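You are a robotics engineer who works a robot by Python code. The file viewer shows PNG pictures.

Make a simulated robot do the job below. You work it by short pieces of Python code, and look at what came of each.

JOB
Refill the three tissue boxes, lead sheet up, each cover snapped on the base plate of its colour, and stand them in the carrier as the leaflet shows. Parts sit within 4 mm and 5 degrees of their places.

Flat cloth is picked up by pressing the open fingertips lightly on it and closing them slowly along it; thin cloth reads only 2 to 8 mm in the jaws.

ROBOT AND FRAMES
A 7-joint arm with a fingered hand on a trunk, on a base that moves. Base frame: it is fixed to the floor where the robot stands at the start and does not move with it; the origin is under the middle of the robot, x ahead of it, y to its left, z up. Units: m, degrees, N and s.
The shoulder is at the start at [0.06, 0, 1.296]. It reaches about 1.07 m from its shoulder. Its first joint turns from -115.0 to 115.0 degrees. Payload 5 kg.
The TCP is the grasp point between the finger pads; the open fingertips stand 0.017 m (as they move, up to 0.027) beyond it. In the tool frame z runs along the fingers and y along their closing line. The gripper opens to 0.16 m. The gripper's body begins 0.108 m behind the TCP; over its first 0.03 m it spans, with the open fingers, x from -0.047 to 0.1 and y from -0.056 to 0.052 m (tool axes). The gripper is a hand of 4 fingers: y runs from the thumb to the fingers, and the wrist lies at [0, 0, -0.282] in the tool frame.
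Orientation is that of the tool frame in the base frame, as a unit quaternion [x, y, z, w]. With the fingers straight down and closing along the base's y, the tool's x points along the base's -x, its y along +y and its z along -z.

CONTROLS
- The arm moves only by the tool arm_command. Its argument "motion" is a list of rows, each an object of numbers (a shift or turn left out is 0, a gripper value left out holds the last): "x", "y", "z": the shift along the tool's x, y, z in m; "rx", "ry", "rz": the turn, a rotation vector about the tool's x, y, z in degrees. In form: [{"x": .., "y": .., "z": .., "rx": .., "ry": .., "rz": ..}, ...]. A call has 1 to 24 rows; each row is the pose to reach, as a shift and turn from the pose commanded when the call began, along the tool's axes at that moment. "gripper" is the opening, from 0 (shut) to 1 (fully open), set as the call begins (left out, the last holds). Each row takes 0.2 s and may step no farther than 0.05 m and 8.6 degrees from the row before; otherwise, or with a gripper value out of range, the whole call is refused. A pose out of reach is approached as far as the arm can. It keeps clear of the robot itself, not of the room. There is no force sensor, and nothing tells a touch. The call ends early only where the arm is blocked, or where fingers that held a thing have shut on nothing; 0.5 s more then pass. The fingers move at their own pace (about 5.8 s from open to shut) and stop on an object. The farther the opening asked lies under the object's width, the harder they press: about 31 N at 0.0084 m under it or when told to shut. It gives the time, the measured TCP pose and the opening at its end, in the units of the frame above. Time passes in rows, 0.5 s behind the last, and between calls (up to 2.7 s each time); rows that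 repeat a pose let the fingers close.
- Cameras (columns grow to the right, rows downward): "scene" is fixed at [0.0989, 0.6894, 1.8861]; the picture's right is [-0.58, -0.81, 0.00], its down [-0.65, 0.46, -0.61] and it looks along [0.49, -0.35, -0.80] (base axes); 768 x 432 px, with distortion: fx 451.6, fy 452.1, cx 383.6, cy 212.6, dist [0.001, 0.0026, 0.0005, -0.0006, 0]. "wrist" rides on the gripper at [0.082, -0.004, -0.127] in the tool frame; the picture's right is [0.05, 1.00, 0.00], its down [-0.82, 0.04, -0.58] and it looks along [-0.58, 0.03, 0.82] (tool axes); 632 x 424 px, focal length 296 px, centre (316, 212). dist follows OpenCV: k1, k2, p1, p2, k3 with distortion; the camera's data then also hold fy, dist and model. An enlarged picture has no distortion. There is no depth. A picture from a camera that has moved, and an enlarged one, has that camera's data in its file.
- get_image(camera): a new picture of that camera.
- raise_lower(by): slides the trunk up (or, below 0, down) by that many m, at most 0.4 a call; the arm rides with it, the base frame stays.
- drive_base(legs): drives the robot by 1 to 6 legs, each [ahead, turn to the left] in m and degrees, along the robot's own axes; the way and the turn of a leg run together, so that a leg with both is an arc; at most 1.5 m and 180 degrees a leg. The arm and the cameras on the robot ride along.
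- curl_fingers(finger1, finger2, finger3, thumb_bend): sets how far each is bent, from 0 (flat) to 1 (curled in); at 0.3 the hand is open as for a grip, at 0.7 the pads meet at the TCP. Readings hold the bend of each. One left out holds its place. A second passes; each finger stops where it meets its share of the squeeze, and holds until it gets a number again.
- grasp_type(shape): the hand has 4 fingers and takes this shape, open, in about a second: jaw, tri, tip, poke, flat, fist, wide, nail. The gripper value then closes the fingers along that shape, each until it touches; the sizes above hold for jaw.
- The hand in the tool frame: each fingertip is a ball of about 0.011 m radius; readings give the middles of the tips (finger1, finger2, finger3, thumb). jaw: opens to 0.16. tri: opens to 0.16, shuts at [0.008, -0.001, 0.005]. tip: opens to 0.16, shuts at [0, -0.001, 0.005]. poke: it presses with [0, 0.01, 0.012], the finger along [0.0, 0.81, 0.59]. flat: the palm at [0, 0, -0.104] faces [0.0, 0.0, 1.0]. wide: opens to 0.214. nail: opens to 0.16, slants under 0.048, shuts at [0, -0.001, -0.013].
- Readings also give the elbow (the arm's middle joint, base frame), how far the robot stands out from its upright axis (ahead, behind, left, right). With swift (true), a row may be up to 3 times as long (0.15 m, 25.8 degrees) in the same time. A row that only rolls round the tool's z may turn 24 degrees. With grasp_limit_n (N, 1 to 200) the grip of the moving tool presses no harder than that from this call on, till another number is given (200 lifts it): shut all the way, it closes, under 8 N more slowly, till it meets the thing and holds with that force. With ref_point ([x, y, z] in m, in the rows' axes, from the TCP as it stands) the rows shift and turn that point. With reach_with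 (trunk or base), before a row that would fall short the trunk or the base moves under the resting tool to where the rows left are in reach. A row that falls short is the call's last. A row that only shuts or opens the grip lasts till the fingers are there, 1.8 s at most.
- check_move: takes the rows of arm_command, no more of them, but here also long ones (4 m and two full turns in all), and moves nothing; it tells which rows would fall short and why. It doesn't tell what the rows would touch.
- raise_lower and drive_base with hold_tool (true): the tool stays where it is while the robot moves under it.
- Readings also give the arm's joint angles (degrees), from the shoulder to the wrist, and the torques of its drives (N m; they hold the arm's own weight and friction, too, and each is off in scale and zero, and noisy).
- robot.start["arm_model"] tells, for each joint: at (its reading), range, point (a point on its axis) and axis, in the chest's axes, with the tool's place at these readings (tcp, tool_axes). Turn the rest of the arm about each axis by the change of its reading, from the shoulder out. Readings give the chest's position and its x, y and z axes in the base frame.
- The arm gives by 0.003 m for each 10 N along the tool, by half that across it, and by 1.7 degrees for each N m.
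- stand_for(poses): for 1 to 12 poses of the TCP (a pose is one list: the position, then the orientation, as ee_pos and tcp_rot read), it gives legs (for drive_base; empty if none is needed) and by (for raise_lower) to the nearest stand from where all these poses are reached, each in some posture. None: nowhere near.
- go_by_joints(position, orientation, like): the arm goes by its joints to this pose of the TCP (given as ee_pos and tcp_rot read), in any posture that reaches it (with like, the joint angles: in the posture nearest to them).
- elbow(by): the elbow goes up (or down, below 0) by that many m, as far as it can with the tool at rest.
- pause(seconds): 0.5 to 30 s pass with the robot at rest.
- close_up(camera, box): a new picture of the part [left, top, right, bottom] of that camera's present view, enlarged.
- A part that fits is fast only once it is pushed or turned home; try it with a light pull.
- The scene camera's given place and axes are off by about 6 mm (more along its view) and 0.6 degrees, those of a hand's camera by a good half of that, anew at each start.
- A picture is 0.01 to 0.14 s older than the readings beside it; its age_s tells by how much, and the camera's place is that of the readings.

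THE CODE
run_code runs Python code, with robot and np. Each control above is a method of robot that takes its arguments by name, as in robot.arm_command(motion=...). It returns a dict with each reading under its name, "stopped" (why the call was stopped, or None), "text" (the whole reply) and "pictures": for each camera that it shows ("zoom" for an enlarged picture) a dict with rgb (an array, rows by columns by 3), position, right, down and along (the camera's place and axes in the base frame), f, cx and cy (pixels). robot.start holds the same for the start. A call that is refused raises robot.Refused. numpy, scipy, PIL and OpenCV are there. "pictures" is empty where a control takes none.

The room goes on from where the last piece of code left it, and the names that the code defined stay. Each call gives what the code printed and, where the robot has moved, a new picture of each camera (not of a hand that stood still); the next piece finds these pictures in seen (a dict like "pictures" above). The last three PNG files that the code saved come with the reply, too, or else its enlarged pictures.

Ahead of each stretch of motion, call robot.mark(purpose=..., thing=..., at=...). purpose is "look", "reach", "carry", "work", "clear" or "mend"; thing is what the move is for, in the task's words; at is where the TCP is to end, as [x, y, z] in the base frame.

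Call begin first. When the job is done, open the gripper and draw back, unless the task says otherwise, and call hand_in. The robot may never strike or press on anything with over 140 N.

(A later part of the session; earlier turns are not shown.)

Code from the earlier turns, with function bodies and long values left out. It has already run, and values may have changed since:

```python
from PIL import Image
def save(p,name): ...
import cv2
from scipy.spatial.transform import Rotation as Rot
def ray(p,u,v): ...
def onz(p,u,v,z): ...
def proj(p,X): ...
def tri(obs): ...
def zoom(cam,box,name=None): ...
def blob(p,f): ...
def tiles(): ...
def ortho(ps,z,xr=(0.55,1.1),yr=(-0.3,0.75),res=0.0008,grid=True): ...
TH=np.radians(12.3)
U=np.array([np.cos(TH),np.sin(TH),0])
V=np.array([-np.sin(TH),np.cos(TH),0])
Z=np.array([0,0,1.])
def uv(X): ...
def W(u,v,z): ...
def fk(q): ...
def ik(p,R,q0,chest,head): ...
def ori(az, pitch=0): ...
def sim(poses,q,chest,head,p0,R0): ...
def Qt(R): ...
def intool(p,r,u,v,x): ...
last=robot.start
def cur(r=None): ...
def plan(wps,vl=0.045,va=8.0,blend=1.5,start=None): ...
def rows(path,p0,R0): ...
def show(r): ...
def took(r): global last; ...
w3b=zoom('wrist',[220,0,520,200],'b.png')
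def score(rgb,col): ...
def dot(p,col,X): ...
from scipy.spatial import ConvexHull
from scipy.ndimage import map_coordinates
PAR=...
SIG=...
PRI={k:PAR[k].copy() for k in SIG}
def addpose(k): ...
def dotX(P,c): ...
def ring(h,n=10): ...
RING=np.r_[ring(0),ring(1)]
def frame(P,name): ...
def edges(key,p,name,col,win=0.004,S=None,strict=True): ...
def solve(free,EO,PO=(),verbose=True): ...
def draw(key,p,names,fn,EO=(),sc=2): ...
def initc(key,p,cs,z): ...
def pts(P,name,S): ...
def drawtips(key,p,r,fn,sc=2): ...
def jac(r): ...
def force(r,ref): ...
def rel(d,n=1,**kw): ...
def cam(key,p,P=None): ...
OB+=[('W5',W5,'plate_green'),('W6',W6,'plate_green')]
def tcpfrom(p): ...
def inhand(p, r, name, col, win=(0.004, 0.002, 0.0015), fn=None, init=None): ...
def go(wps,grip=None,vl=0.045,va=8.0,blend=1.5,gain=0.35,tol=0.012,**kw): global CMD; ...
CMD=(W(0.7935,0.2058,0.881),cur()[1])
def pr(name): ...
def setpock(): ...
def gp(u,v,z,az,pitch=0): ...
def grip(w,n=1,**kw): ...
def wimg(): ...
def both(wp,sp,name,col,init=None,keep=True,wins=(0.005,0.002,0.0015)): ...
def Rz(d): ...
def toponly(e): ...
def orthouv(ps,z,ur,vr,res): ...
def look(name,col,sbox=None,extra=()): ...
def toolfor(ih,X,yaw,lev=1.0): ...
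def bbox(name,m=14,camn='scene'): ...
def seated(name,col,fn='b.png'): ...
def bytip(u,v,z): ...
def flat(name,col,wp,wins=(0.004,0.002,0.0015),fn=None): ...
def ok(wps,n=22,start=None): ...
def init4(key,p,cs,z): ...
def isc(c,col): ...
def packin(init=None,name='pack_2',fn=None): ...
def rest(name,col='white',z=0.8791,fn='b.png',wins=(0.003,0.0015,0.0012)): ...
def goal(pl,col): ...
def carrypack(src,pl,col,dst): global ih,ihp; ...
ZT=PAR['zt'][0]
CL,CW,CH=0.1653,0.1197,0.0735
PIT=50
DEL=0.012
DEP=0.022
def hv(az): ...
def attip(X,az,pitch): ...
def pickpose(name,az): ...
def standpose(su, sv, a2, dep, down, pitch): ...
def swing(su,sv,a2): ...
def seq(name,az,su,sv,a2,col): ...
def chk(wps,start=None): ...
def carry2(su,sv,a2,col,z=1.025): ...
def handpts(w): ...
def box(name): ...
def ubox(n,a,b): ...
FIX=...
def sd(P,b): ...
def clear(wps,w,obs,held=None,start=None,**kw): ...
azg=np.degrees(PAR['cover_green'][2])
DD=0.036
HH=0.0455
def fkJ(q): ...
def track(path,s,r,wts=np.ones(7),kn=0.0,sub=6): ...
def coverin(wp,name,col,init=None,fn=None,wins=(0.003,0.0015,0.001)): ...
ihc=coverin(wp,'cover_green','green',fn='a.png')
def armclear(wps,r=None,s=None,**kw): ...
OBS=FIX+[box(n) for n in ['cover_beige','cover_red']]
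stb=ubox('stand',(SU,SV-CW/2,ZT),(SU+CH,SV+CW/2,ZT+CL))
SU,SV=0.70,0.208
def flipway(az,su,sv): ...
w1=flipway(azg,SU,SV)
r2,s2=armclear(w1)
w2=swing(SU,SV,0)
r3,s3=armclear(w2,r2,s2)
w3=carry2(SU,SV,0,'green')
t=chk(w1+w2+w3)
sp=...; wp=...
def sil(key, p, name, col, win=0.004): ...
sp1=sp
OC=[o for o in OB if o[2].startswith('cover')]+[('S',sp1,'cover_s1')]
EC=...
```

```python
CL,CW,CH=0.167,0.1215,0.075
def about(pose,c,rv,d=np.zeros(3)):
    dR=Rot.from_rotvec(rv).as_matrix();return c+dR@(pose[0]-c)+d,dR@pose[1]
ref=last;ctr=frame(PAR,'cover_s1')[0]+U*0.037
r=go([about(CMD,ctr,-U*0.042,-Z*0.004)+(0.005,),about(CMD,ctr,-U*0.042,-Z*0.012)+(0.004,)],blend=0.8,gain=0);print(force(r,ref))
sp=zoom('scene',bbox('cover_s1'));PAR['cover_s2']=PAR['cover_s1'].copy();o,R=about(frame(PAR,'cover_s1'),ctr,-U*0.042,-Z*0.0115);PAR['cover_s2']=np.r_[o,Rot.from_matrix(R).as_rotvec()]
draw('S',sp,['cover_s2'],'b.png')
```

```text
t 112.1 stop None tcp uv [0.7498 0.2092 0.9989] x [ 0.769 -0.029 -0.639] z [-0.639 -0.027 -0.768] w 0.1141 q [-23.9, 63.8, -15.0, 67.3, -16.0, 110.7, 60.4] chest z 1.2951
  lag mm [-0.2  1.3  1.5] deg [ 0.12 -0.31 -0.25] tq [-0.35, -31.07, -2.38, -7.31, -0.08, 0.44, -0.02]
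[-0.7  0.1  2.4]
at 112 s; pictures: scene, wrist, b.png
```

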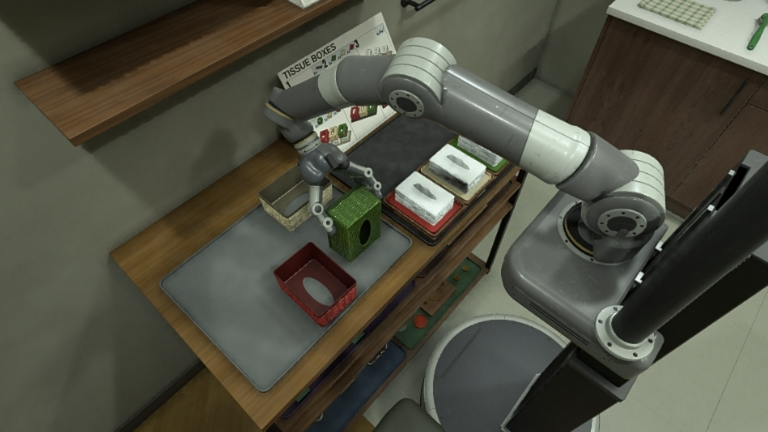

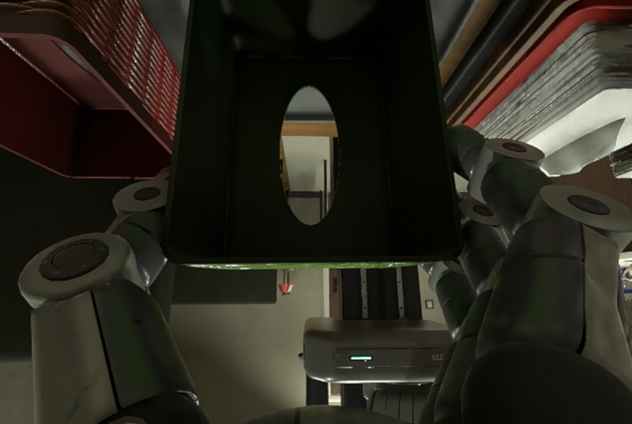

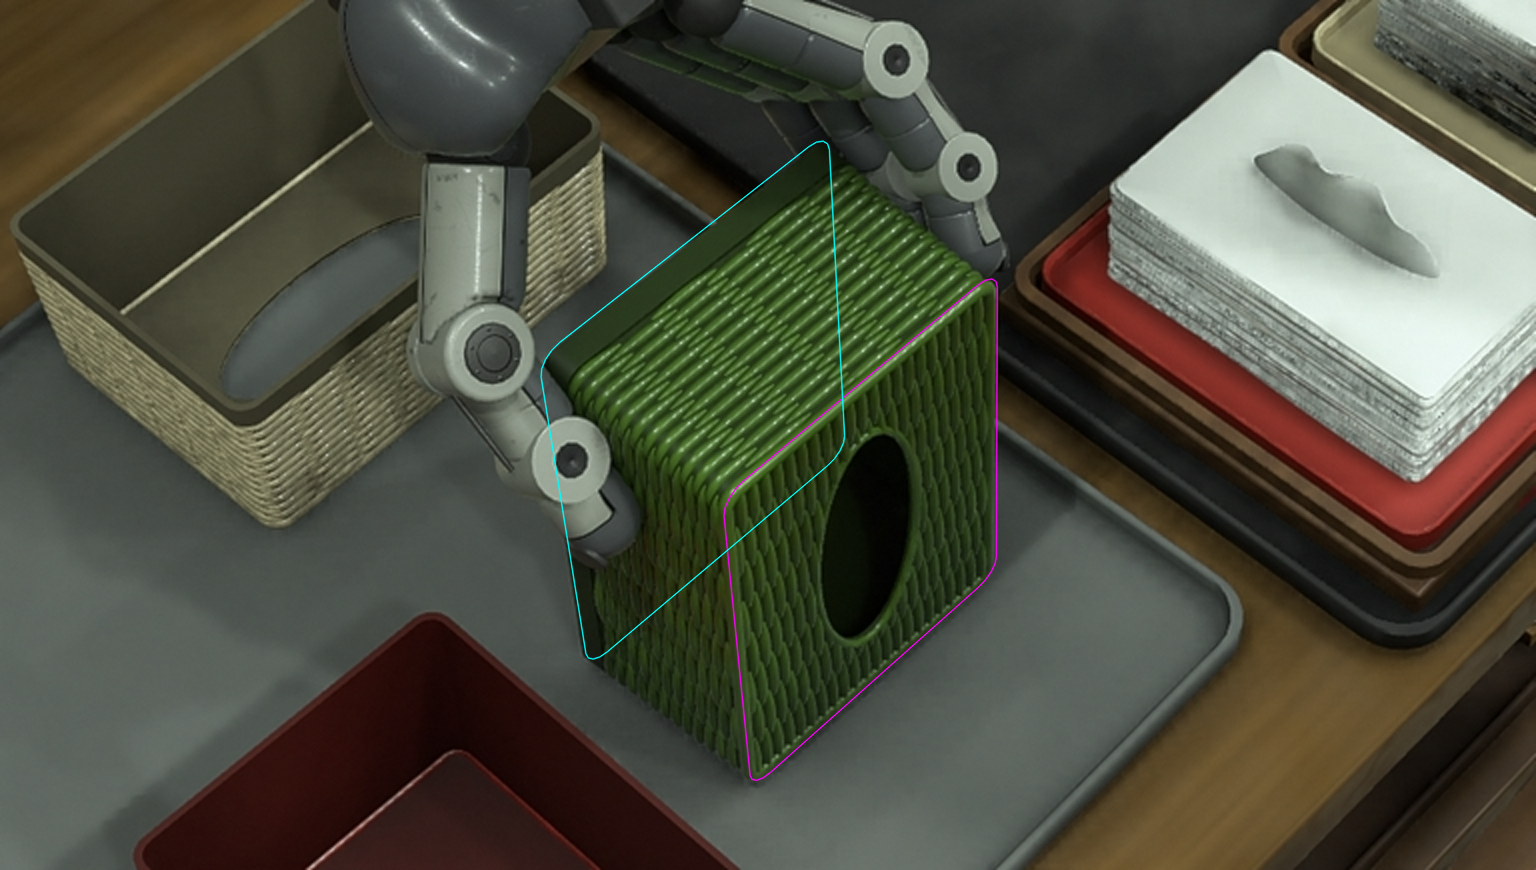

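```python
robot.mark(purpose='clear',thing='green cover',at=list(CMD[0]))
r=grip(0.146)
RS=np.c_[-Z,V,U]
_frame=frame
def frame(P,name):
    a=P[name]
    if name.startswith('cover_st'): return W(a[0],a[1],ZT+CL/2),Rot.from_euler('z',a[2]).as_matrix()@RS
    return _frame(P,name)
def standing(su,sv,col):
    PAR['cover_st']=np.array([su,sv,0.]);sp=zoom('scene',bbox('cover_st'))
    for w in (0.006,0.003,0.002):
        E=[sil('S',sp,'cover_st',col,w)];solve(['cover_st'],E,verbose=False)
    print(PAR['cover_st']);draw('S',sp,['cover_st'],'b.png',E);return PAR['cover_st']
su,sv,a=standing(0.7035,0.2088,'green');a2=np.degrees(a)
w2=swing(su,sv,a2);clear(w2,0.146,OBS+[box('cover_st')]);r3,s3=armclear(w2);print(chk(w2+carry2(su,sv,a2,'green')))
```

```text
t 113.5 stop None tcp uv [0.7493 0.2086 0.9971] x [ 0.769 -0.027 -0.639] z [-0.639 -0.028 -0.769] w 0.1454 q [-23.8, 63.8, -15.0, 67.4, -16.0, 110.6, 60.4] chest z 1.295
  tips [[0.0299, 0.0841, 0.0061], [-0.001, 0.0832, 0.0074], [-0.0293, 0.0836, 0.0062], [-0.0003, -0.0862, 0.0044]]
[0.7024 0.2083 0.0224]
18 rows {'table': (0.035, 17), 'shelf': (0.045, 0), 'cover_red': (0.02, 17), 'cover_st': (0.002, 0)}
arm {'table': 0.086, 'shelf': 0.05, 'pillar': 0.058, 'packs': 0.165, 'leaflet': 0.159, 'rimback': 0.297} max err 0.0000 end q [ -72.   84.  -17.  128.   97. -106.  159.] elbow [0.4 0.4 1.3] min|j6| 1.0 max step 17.0
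every row is in reach
at 113 s; pictures: scene, wrist, b.png
```

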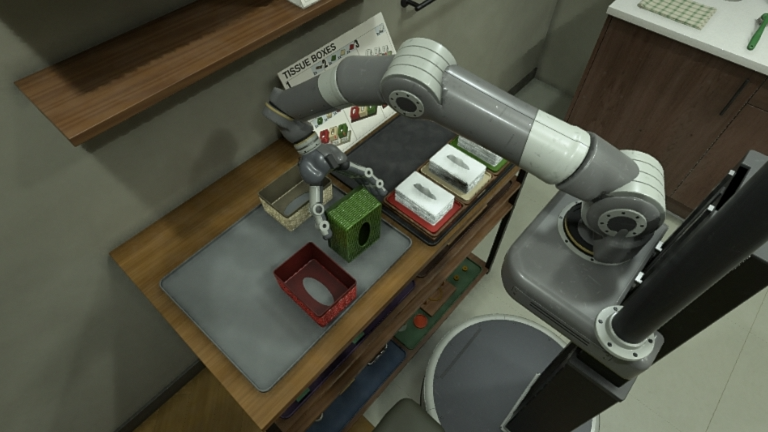

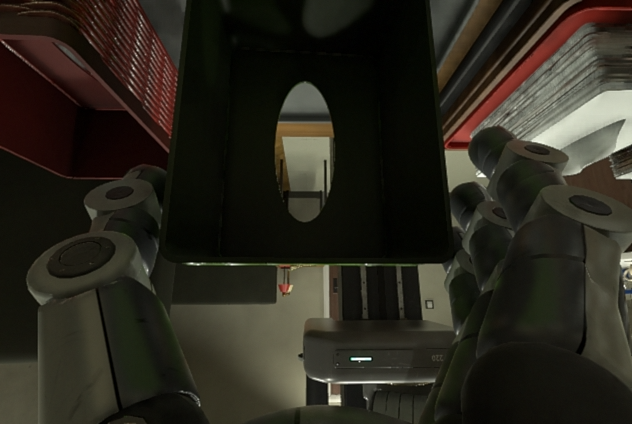

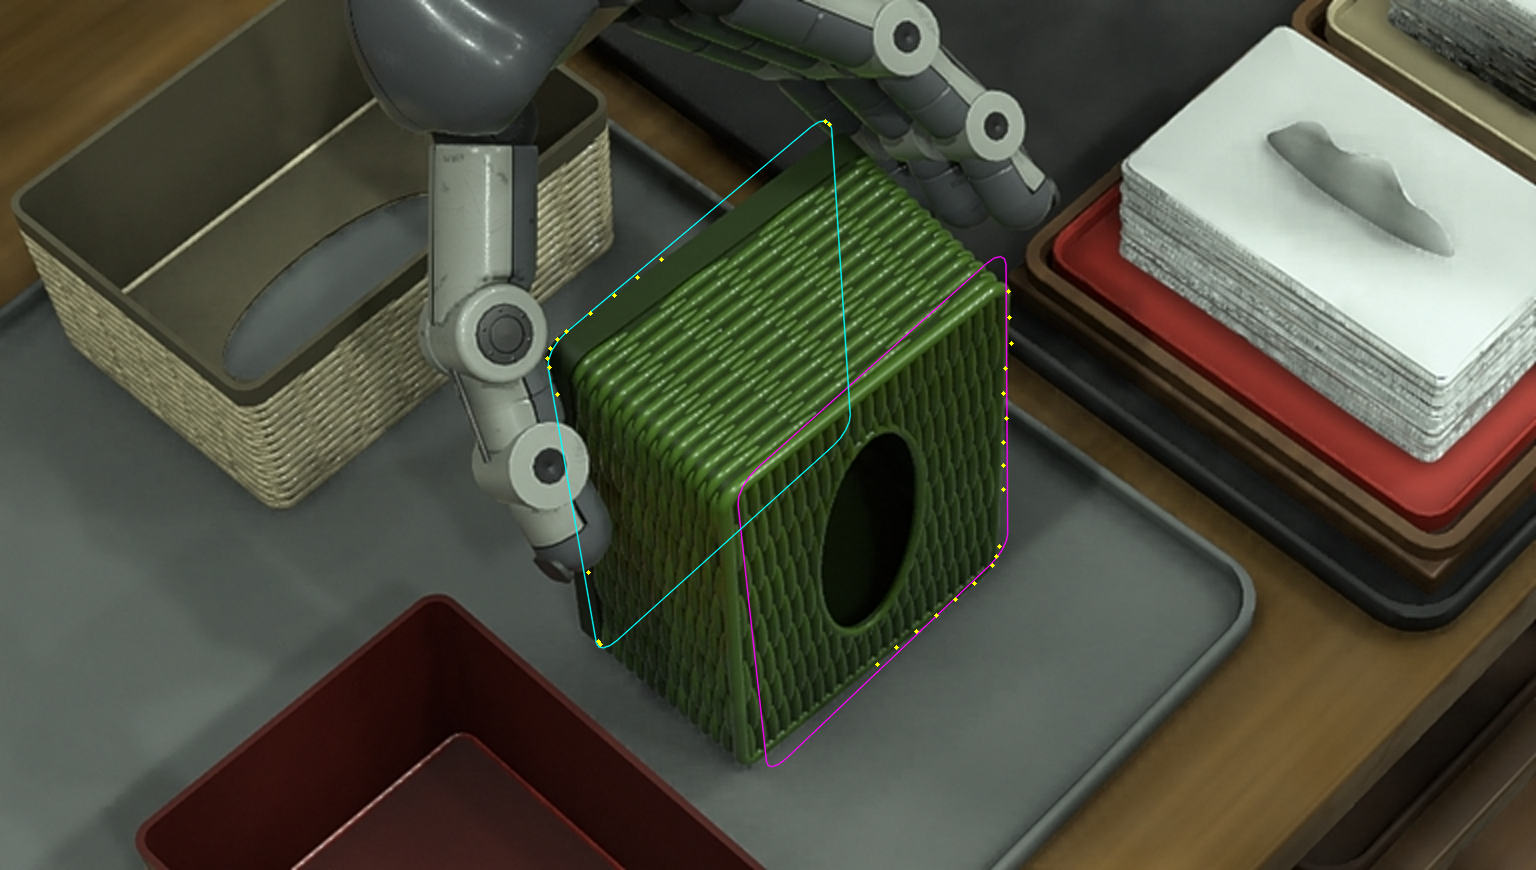

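```python
def frame(P,name):
    a=P[name]
    if name.startswith('cover_st'):
        R=Rot.from_euler('z',a[2]).as_matrix()@Rot.from_rotvec(V*a[3]).as_matrix()@RS
        foot=R@np.array([CL/2,0,CH]);return W(a[0],a[1],ZT-foot[2]),R
    return _frame(P,name)
def standing(su,sv,col,lean=-0.035):
    PAR['cover_st']=np.array([su,sv,0.,lean]);sp=zoom('scene',bbox('cover_st'));best=None
    for y0 in (-0.06,-0.03,0,0.03):
        PAR['cover_st']=np.array([su,sv,y0,lean])
        for w in (0.008,0.004,0.002):
            E=[sil('S',sp,'cover_st',col,w)];solve(['cover_st'],E,verbose=False)
        e=((proj(cam('S',sp),pts(PAR,'cover_st',E[0][3][:,:5]))-E[0][3][:,5:7])*E[0][3][:,7:9]).sum(1);n=(abs(e)<1).sum();print(PAR['cover_st'],n)
        if best is None or n>best[0]: best=(n,PAR['cover_st'].copy(),E)
    PAR['cover_st']=best[1];draw('S',sp,['cover_st'],'b.png',best[2]);return PAR['cover_st']
su,sv,a,ln=standing(0.7035,0.2088,'green');pr('cover_st')
wp=wimg();draw('Wx',wp,['cover_st'],'a.png')
```

```text
[ 0.7029  0.213  -0.0497 -0.0426] 40
[ 0.7029  0.213  -0.0498 -0.0427] 40
[ 0.7029  0.213  -0.0498 -0.0426] 40
[ 0.7029  0.213  -0.0497 -0.0426] 40
cover_st [0.7029 0.213  0.9431] x [ 0.043 -0.002 -0.999] z [ 0.998 -0.05   0.043]
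at 113 s; pictures: b.png, a.png
```

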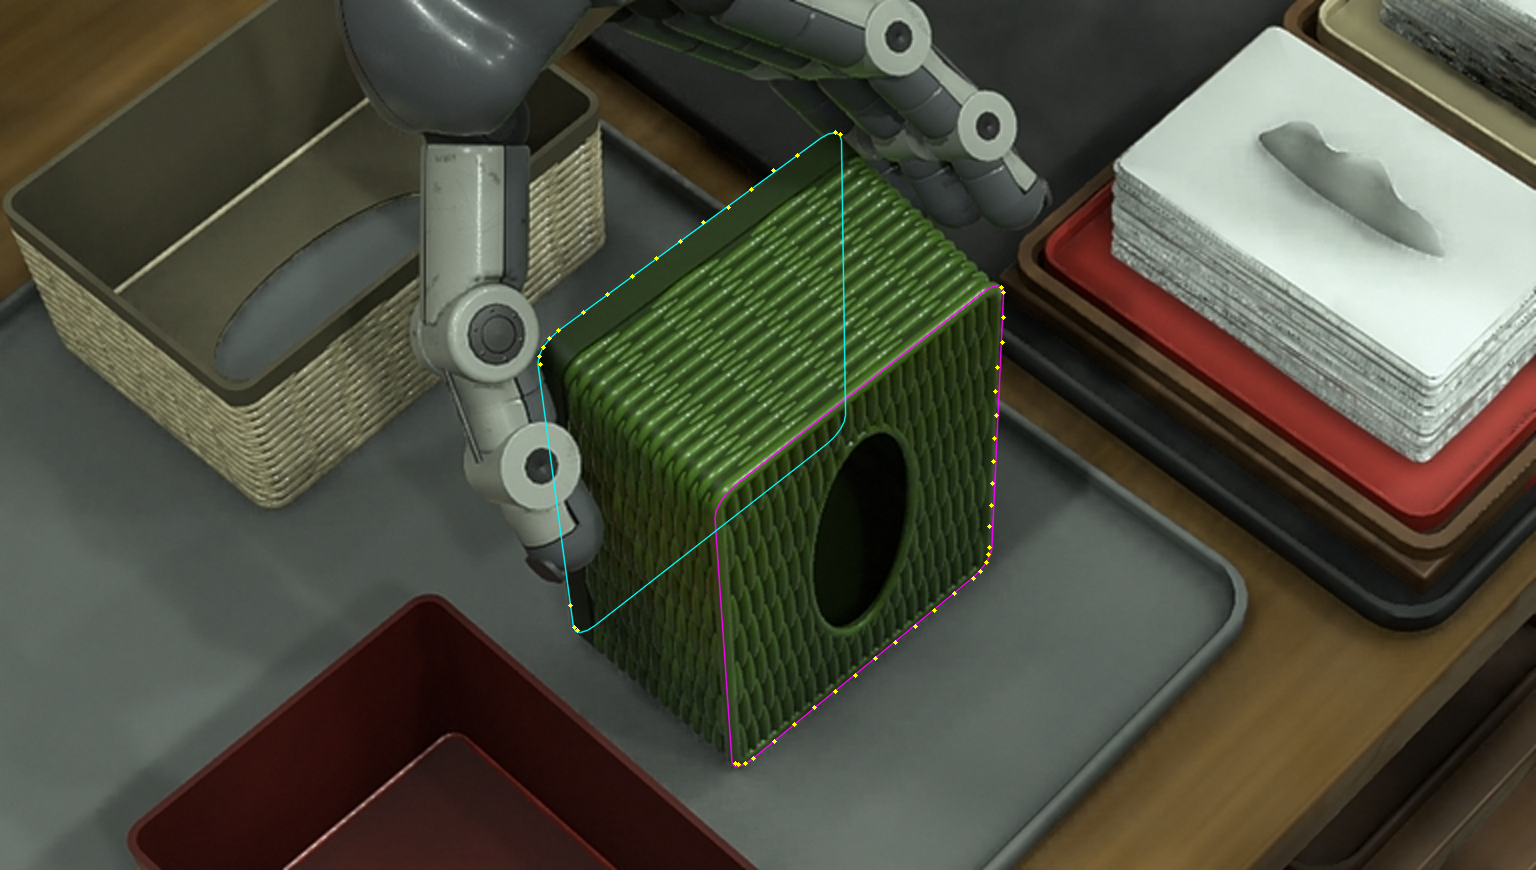

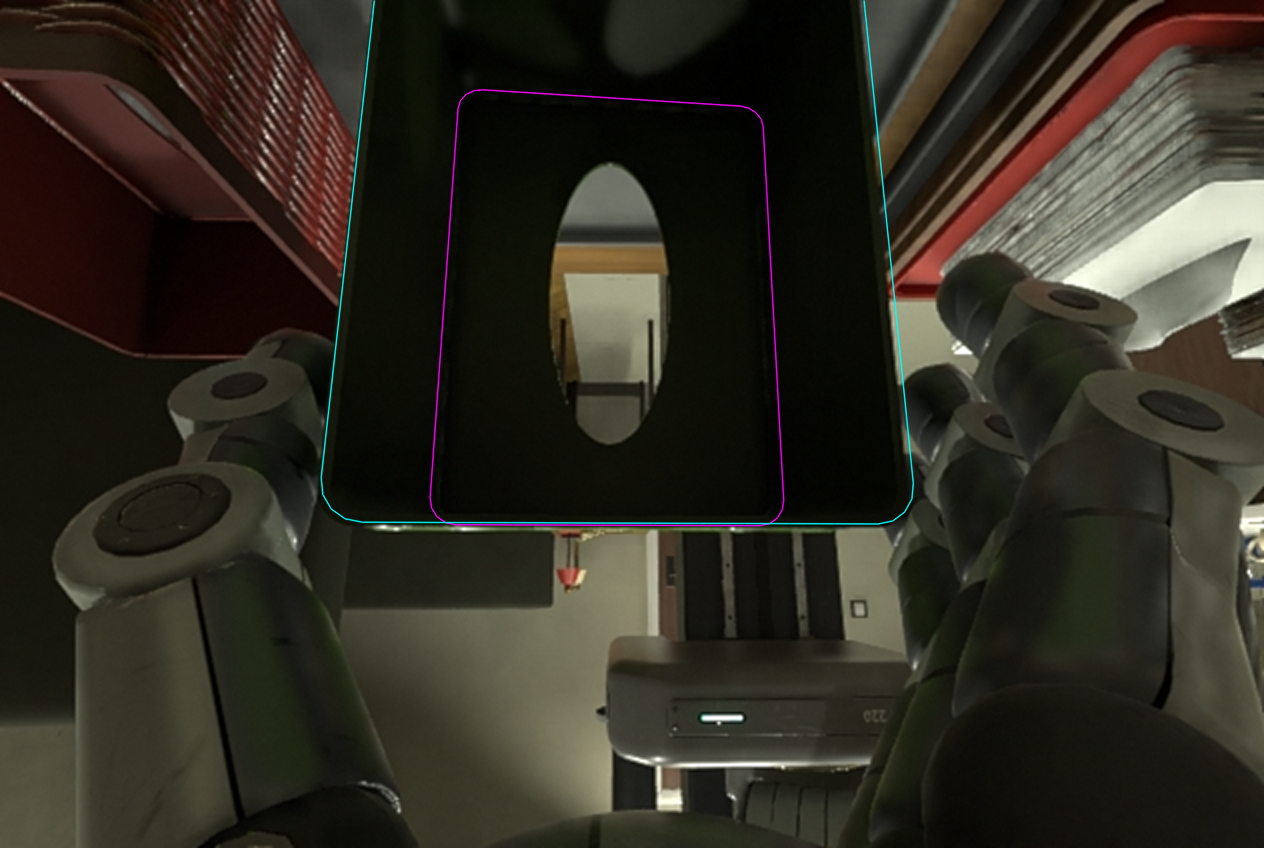

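```python
def stpose(down,dep,pitch):
    o,R=frame(PAR,'cover_st');Rt=np.c_[-R[:,0],-R[:,1],R[:,2]]@Rot.from_euler('y',pitch-90,degrees=True).as_matrix()
    return o+R@np.array([-CL/2+down,0,dep])-Rt@np.array([0,-0.0015,0.006]),Rt
def swing2(): return [stpose(0.018,0.036,-12),stpose(0.010,0.010,35),stpose(0.045,0.006,72),stpose(CL/2-DEL,DEP,90)]
def carry3(col,z=1.03):
    g=uv(dotX(PAR,col));p=stpose(CL/2-DEL,DEP,90);a2=np.degrees(PAR['cover_st'][2])
    return [(p[0]+Z*0.025+U*0.003,ori(a2,87)),(p[0]+Z*0.06+U*0.025,ori(a2,45)),(W(0.735,0.13,z),ori(0,6)),gp(g[0]+DEL,g[1],z,0)]
w2=swing2();clear(w2,0.146,OBS+[box('cover_st')]);r3,s3=armclear(w2);t=chk(w2+carry3('green'));print(t)
if t.startswith('every'):
    robot.mark(purpose='reach',thing='green cover',at=list(w2[-1][0]))
    r=go(w2);print(uv(r['elbow']))
    wp=wimg();draw('Wx',wp,['cover_st'],'a.png');sp=zoom('scene',bbox('cover_st'));draw('S',sp,['cover_st'],'b.png')
```

```text
19 rows {'table': (0.026, 18), 'shelf': (0.045, 0), 'cover_red': (0.016, 18), 'cover_st': (0.003, 0)}
arm {'table': 0.077, 'shelf': 0.05, 'pillar': 0.024, 'packs': 0.182, 'leaflet': 0.158, 'rimback': 0.296} max err 0.0000 end q [-84.  88. -23. 124. 102. -89. 151.] elbow [0.32 0.41 1.27] min|j6| 5.0 max step 15.0
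every row is in reach
t 117.7 stop None tcp uv [0.7186 0.2105 0.9552] x [-0.05   0.001  0.999] z [ 0.998 -0.045  0.05 ] w 0.146 q [-90.9, 91.9, -26.5, 123.5, 102.7, -80.4, 149.4] chest z 1.2951
  lag mm [ 0.4 -0.2 -0.6] deg [ 0.06 -0.41  0.29] tq [-0.62, -19.58, -6.22, 4.13, 1.41, -1.11, -0.13]
[0.277  0.4143 1.2481]
at 118 s; pictures: scene, wrist, a.png, b.png
```

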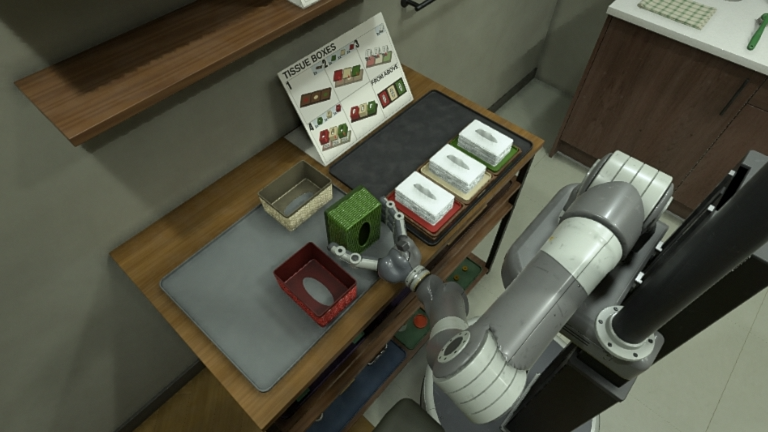

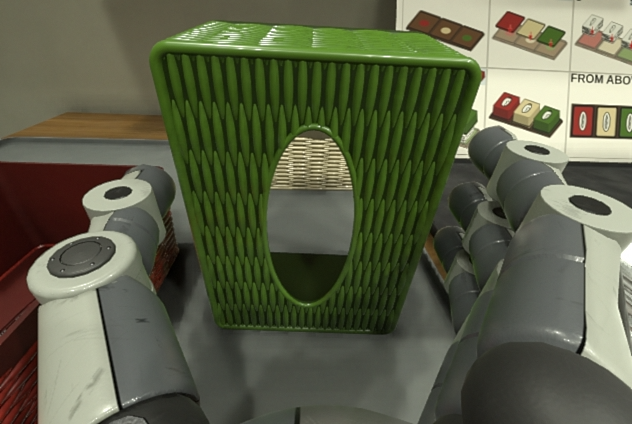

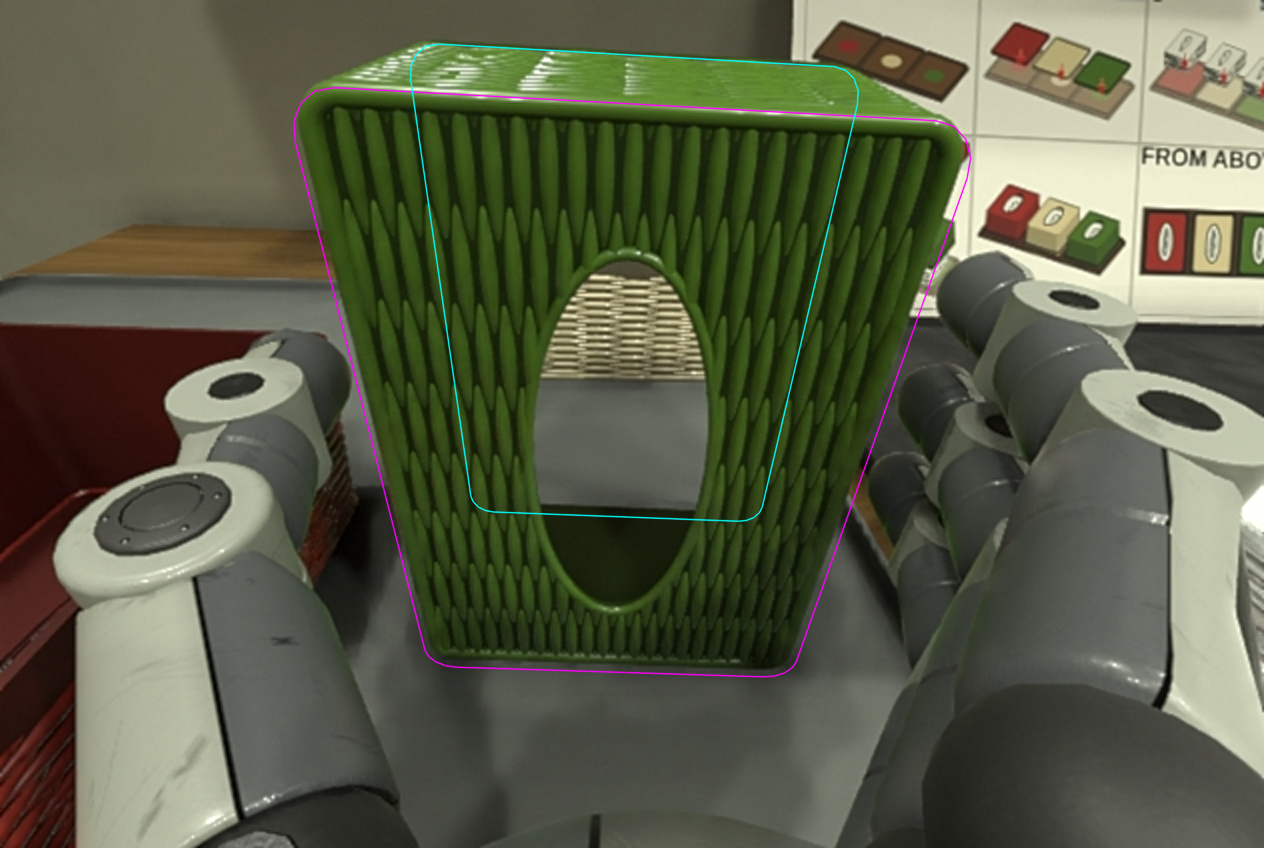

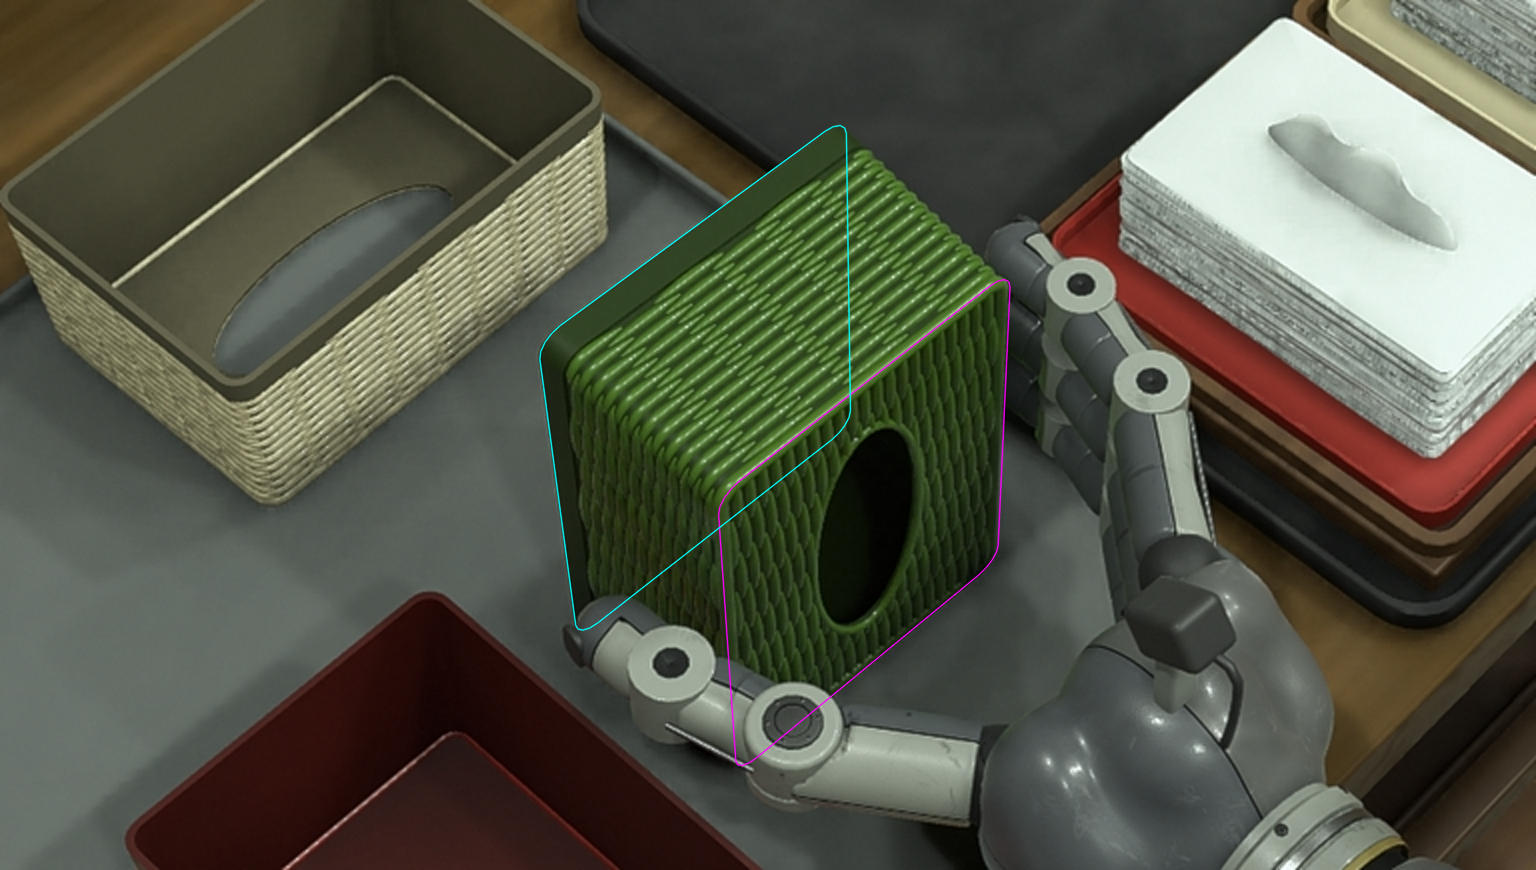

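```python
wst=wp;sst=sp;rst=last
r=grip(0.10,grasp_limit_n=16)
def coverin(wp,name,col,init=None,fn=None,wins=(0.004,0.002,0.0012)):
    P_,R_=tcpfrom(wp);o,R=frame(PAR,name) if init is None else (P_+R_@init[0],R_@init[1])
    PAR['cover_tmp']=np.r_[o,Rot.from_matrix(R).as_rotvec()];SIG['cover_tmp']=np.r_[[.004]*3,[.05]*3];PRI['cover_tmp']=PAR['cover_tmp'].copy()
    for w in wins:
        E=[sil('Wx',wp,'cover_tmp',col,w)];solve(['cover_tmp'],E,verbose=False)
    if fn: draw('Wx',wp,['cover_tmp'],fn,E)
    o,R=frame(PAR,'cover_tmp');a,b=R_.T@(o-P_),R_.T@R;pr('cover_tmp');print('  in tool',a,b[:,0],b[:,2]);return a,b
i0=coverin(wst,'cover_st','green')
wp=wimg();ihc=coverin(wp,'cover_st','green',fn='a.png')
w3=carry3('green');clear(w3,0.113,OBS,held=ihc);armclear(w3)
for o in track(plan(w3,start=CMD),CMD,last,kn=0.012)[:8]: print(o[1].round(3))
print(chk(w3))
```

```text
t 119.2 stop None tcp uv [0.7186 0.2108 0.9554] x [-0.05   0.001  0.999] z [ 0.998 -0.048  0.05 ] w 0.1095 q [-90.9, 91.8, -26.5, 123.6, 102.7, -80.4, 149.3] chest z 1.2951
  tips [[0.0298, 0.063, 0.0052], [-0.0001, 0.064, 0.0071], [-0.0305, 0.0643, 0.0062], [-0.0002, -0.0709, 0.005]]
cover_tmp [0.7057 0.2132 0.9441] x [ 0.038 -0.003 -0.999] z [ 0.998 -0.05   0.038]
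  in tool [-0.0108 -0.0021 -0.0144] [-1.      0.0015 -0.0099] [-0.0099  0.0023  0.9999]
cover_tmp [0.7058 0.2145 0.9447] x [ 0.034 -0.003 -0.999] z [ 0.998 -0.055  0.034]
  in tool [-0.0105 -0.0032 -0.0145] [-0.9999  0.0016 -0.0131] [-0.0131  0.0068  0.9999]
22 rows {'table': (0.032, 0), 'h>table': (0.002, 0), 'h>packs': (0.011, 12), 'cover_red': (0.023, 0), 'h>cover_red': (0.04, 3)}
arm {'table': 0.091, 'shelf': 0.216, 'pillar': 0.027, 'packs': 0.181, 'leaflet': 0.348, 'rimback': 0.473} max err 0.0000 end q [ 24.  37. -17. 105.   3.  48.  28.] elbow [ 0.5  -0.08  1.58] min|j6| 5.0 max step 13.0
[0.282 0.418 1.274]
[0.301 0.415 1.335]
[0.329 0.4   1.396]
[0.357 0.373 1.454]
[0.38  0.333 1.511]
[0.394 0.29  1.556]
[0.403 0.248 1.587]
[0.414 0.208 1.609]
every row is in reach
at 119 s; pictures: scene, wrist, a.png
```

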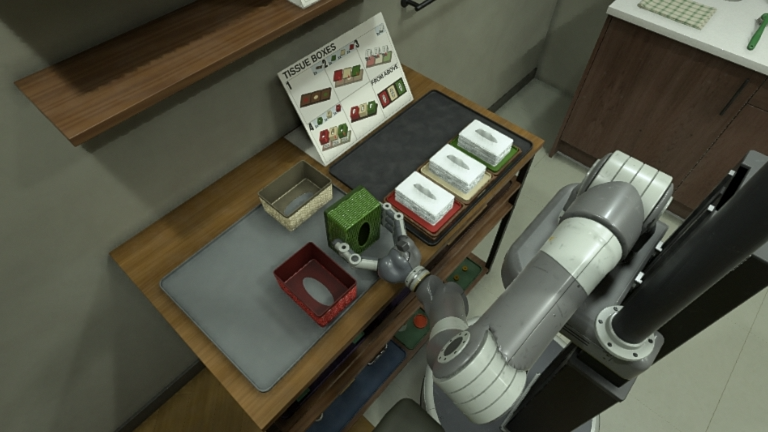

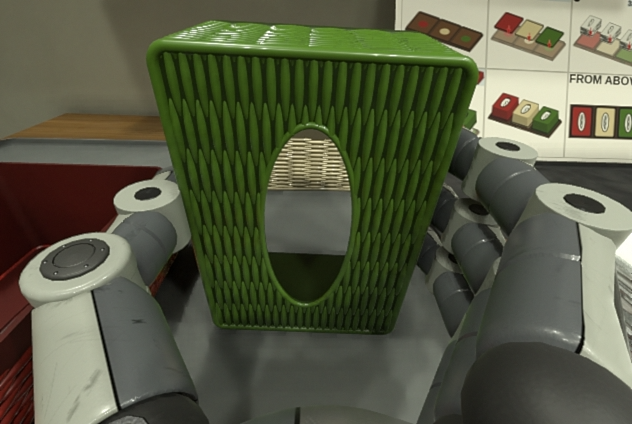

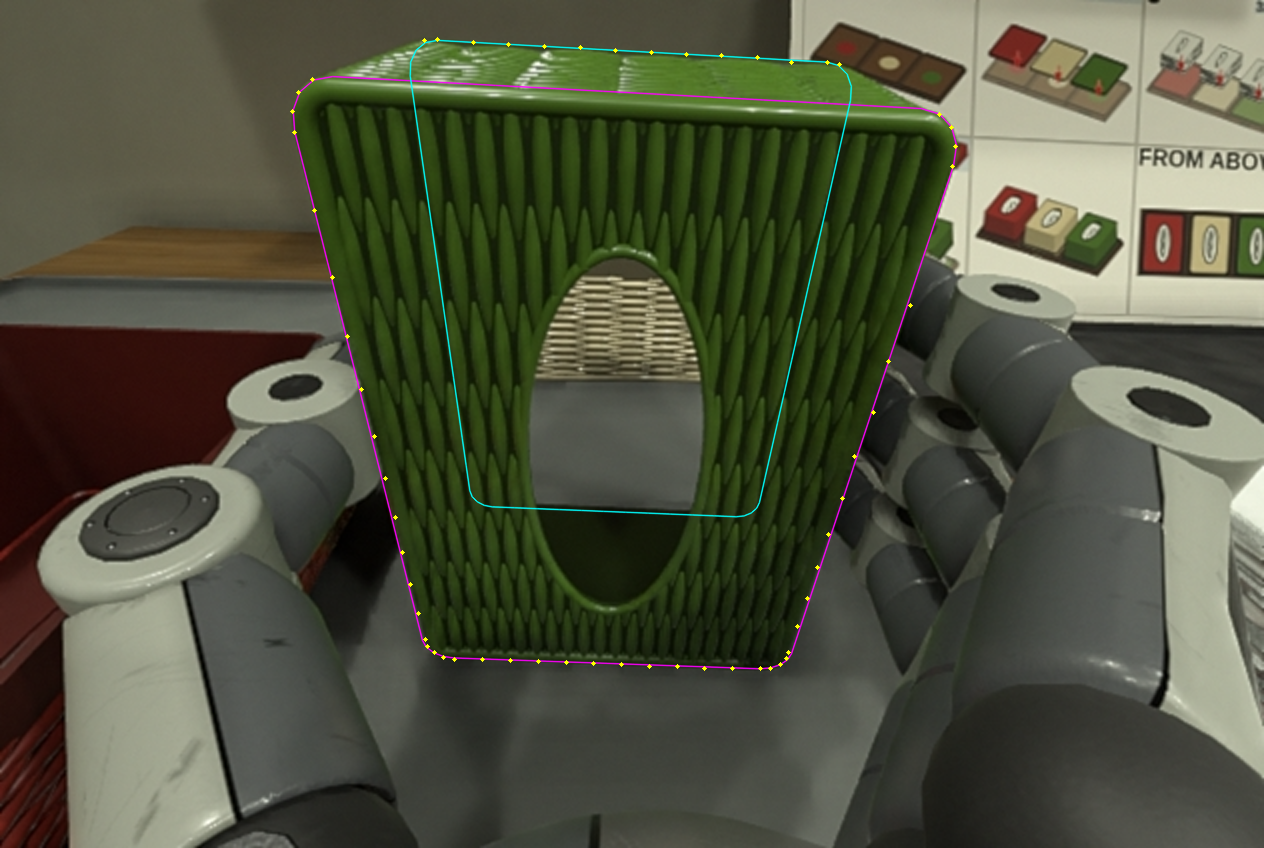

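```python
def covertool(ih,X,yaw):
    # X: middle of the cover's rim
    Ro=Rot.from_euler('z',TH+yaw).as_matrix()@np.diag([-1.,1,-1]);R=Ro@ih[1].T;return X+Z*PAR['cover'][2]-R@ih[0],R
def pc(pl): a=PAR[pl];return W(a[0],a[1],0)
pA=covertool(ihc,pc('plate_G')+Z*0.94,PAR['plate_G'][2])
w3=carry3('green',1.045)[:-1]+[(pA[0]+Z*0.04,pA[1]),pA+(0.025,)]
clear(w3,0.113,OBS,held=ihc);t=chk(w3);print(t)
if t.startswith('every'):
    robot.mark(purpose='carry',thing='green cover',at=list(pA[0]-Z*0.06))
    r=go(w3);print(r['fingertips'])
    wp=wimg();ihc=coverin(wp,None,'green',init=ihc,fn='a.png')
    sp=zoom('scene',bbox('cover_tmp',22));draw('S',sp,['cover_tmp','plate_G'],'b.png')
```

```text
24 rows {'table': (0.032, 0), 'h>table': (0.002, 0), 'packs': (0.034, 23), 'h>packs': (-0.011, 23), 'cover_red': (0.023, 0), 'h>cover_red': (0.04, 3)}
every row is in reach
t 124.4 stop None tcp uv [ 0.6955 -0.3004  0.9995] x [1.    0.006 0.015] z [ 0.015  0.006 -1.   ] w 0.109 q [28.7, 39.2, -12.2, 104.9, 3.3, 42.8, 29.3] chest z 1.2951
  lag mm [-1.2  0.4 -0.2] deg [-0.02 -0.1   0.12] tq [-0.08, -25.92, -1.4, -7.4, 0.16, -0.19, 0.01]
[[0.0298, 0.063, 0.0052], [-0.0001, 0.064, 0.0071], [-0.0303, 0.0638, 0.0067], [-0.0005, -0.0718, 0.0037]]
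cover_tmp [ 0.6863 -0.2979  1.0134] x [-1.     0.004 -0.007] z [ 0.007  0.009 -1.   ]
  in tool [-0.0105 -0.0035 -0.015 ] [-0.9999 -0.0085 -0.0091] [-0.0091 -0.0029  1.    ]
at 124 s; pictures: scene, wrist, a.png, b.png
```

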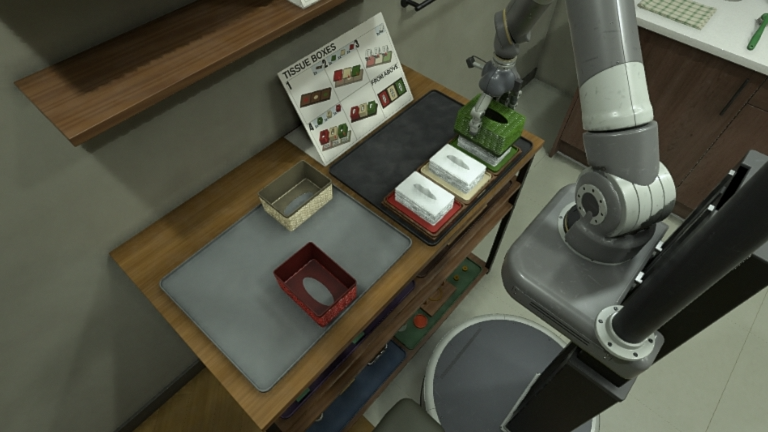

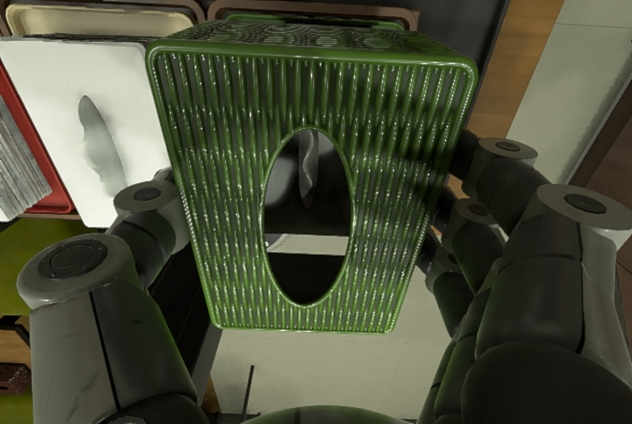

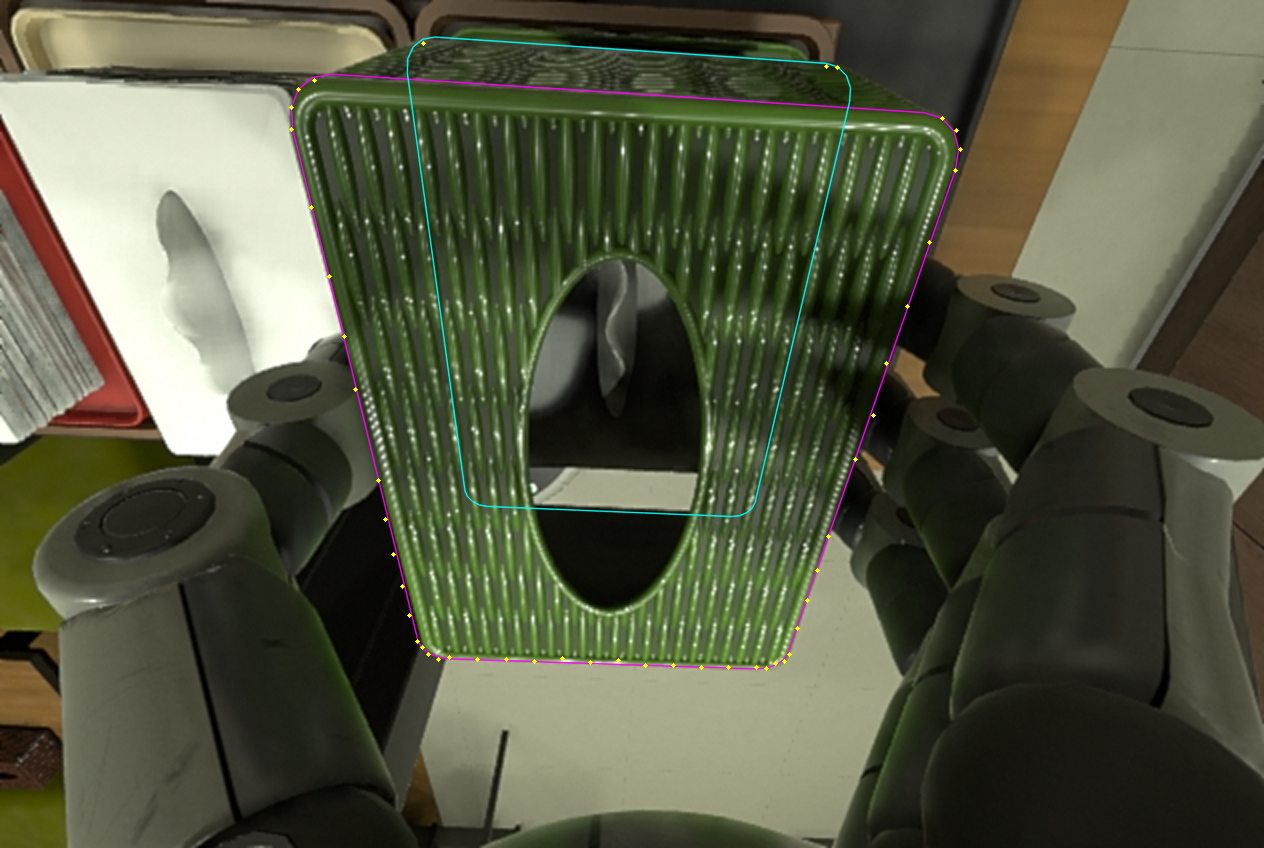

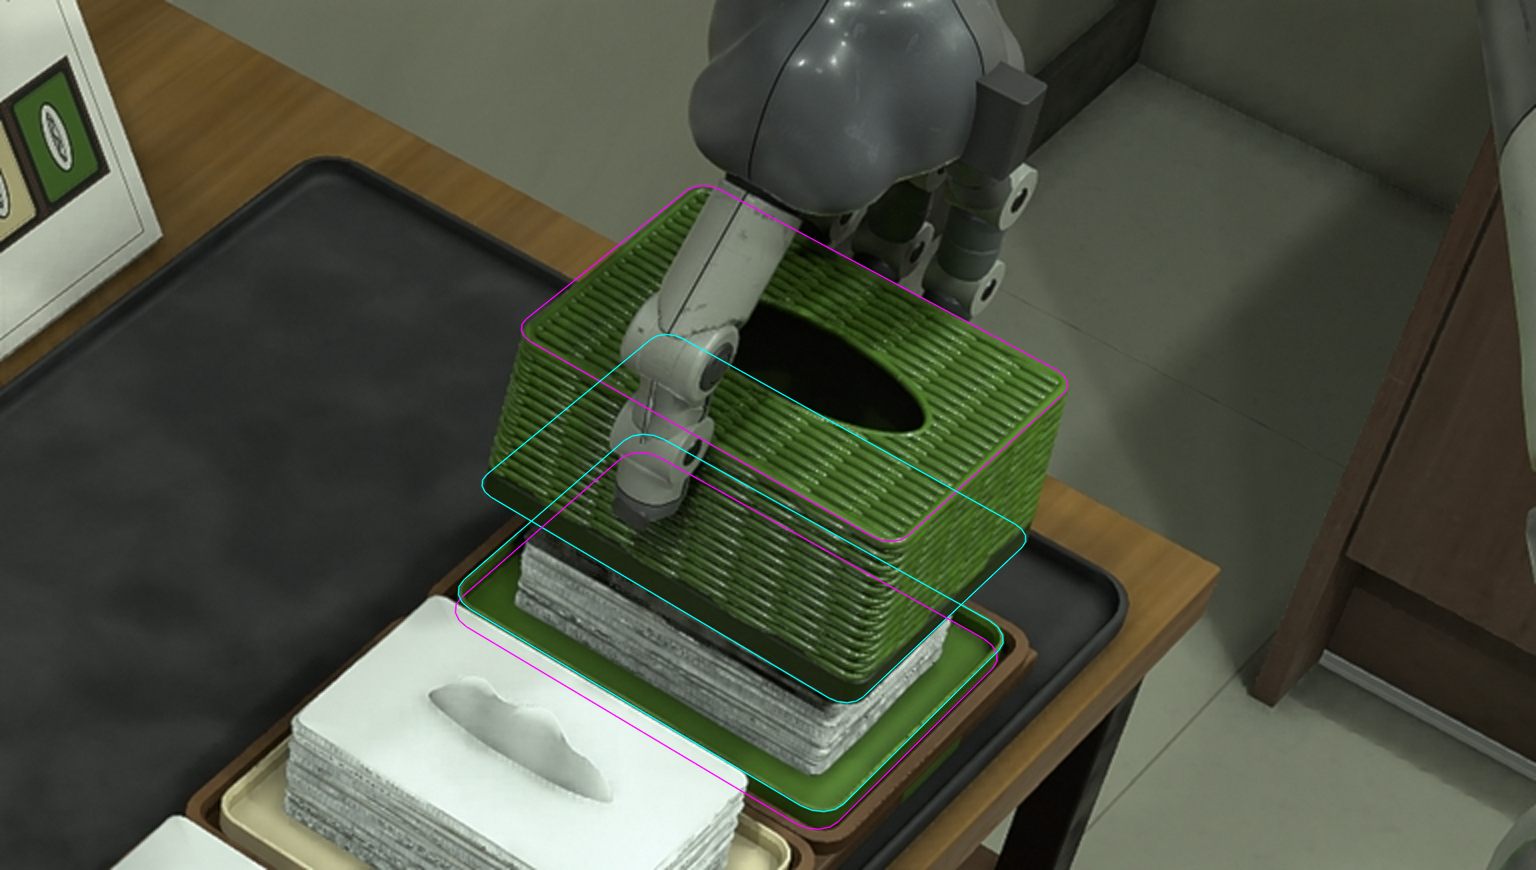

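```python
ref=last
r=go([(CMD[0]-Z*0.05,CMD[1],0.02)]);print(force(r,ref))
wp=wimg();ihc=coverin(wp,None,'green',init=ihc)
wz=zoom('wrist',[170,0,470,120]);draw('Wx',wz,['cover_tmp','plate_G'],'a.png')
sp=zoom('scene',bbox('cover_tmp',8));draw('S',sp,['cover_tmp','plate_G'],'b.png');Image.fromarray(np.clip(sp['rgb']*1.6,0,255).astype(np.uint8)).resize((1536,870),Image.BICUBIC).save('c.png')
```

```text
t 125.9 stop None tcp uv [ 0.697  -0.2999  0.9493] x [1.    0.004 0.017] z [ 0.017  0.006 -1.   ] w 0.109 q [29.8, 44.7, -10.7, 104.3, 6.5, 37.0, 29.5] chest z 1.2951
  lag mm [ 0.8  0.7 -0.3] deg [-0.02 -0.18 -0.04] tq [0.5, -26.98, -1.76, -6.95, 0.12, -0.17, 0.01]
[ 1.7 -0.4 -2.9]
cover_tmp [ 0.6902 -0.2966  0.9631] x [-1.    -0.003  0.01 ] z [-0.01   0.006 -1.   ]
  in tool [-0.0074 -0.0036 -0.0153] [-0.9997 -0.0037 -0.0248] [-0.0248 -0.0004  0.9997]
at 126 s; pictures: scene, wrist, a.png, b.png, c.png
```

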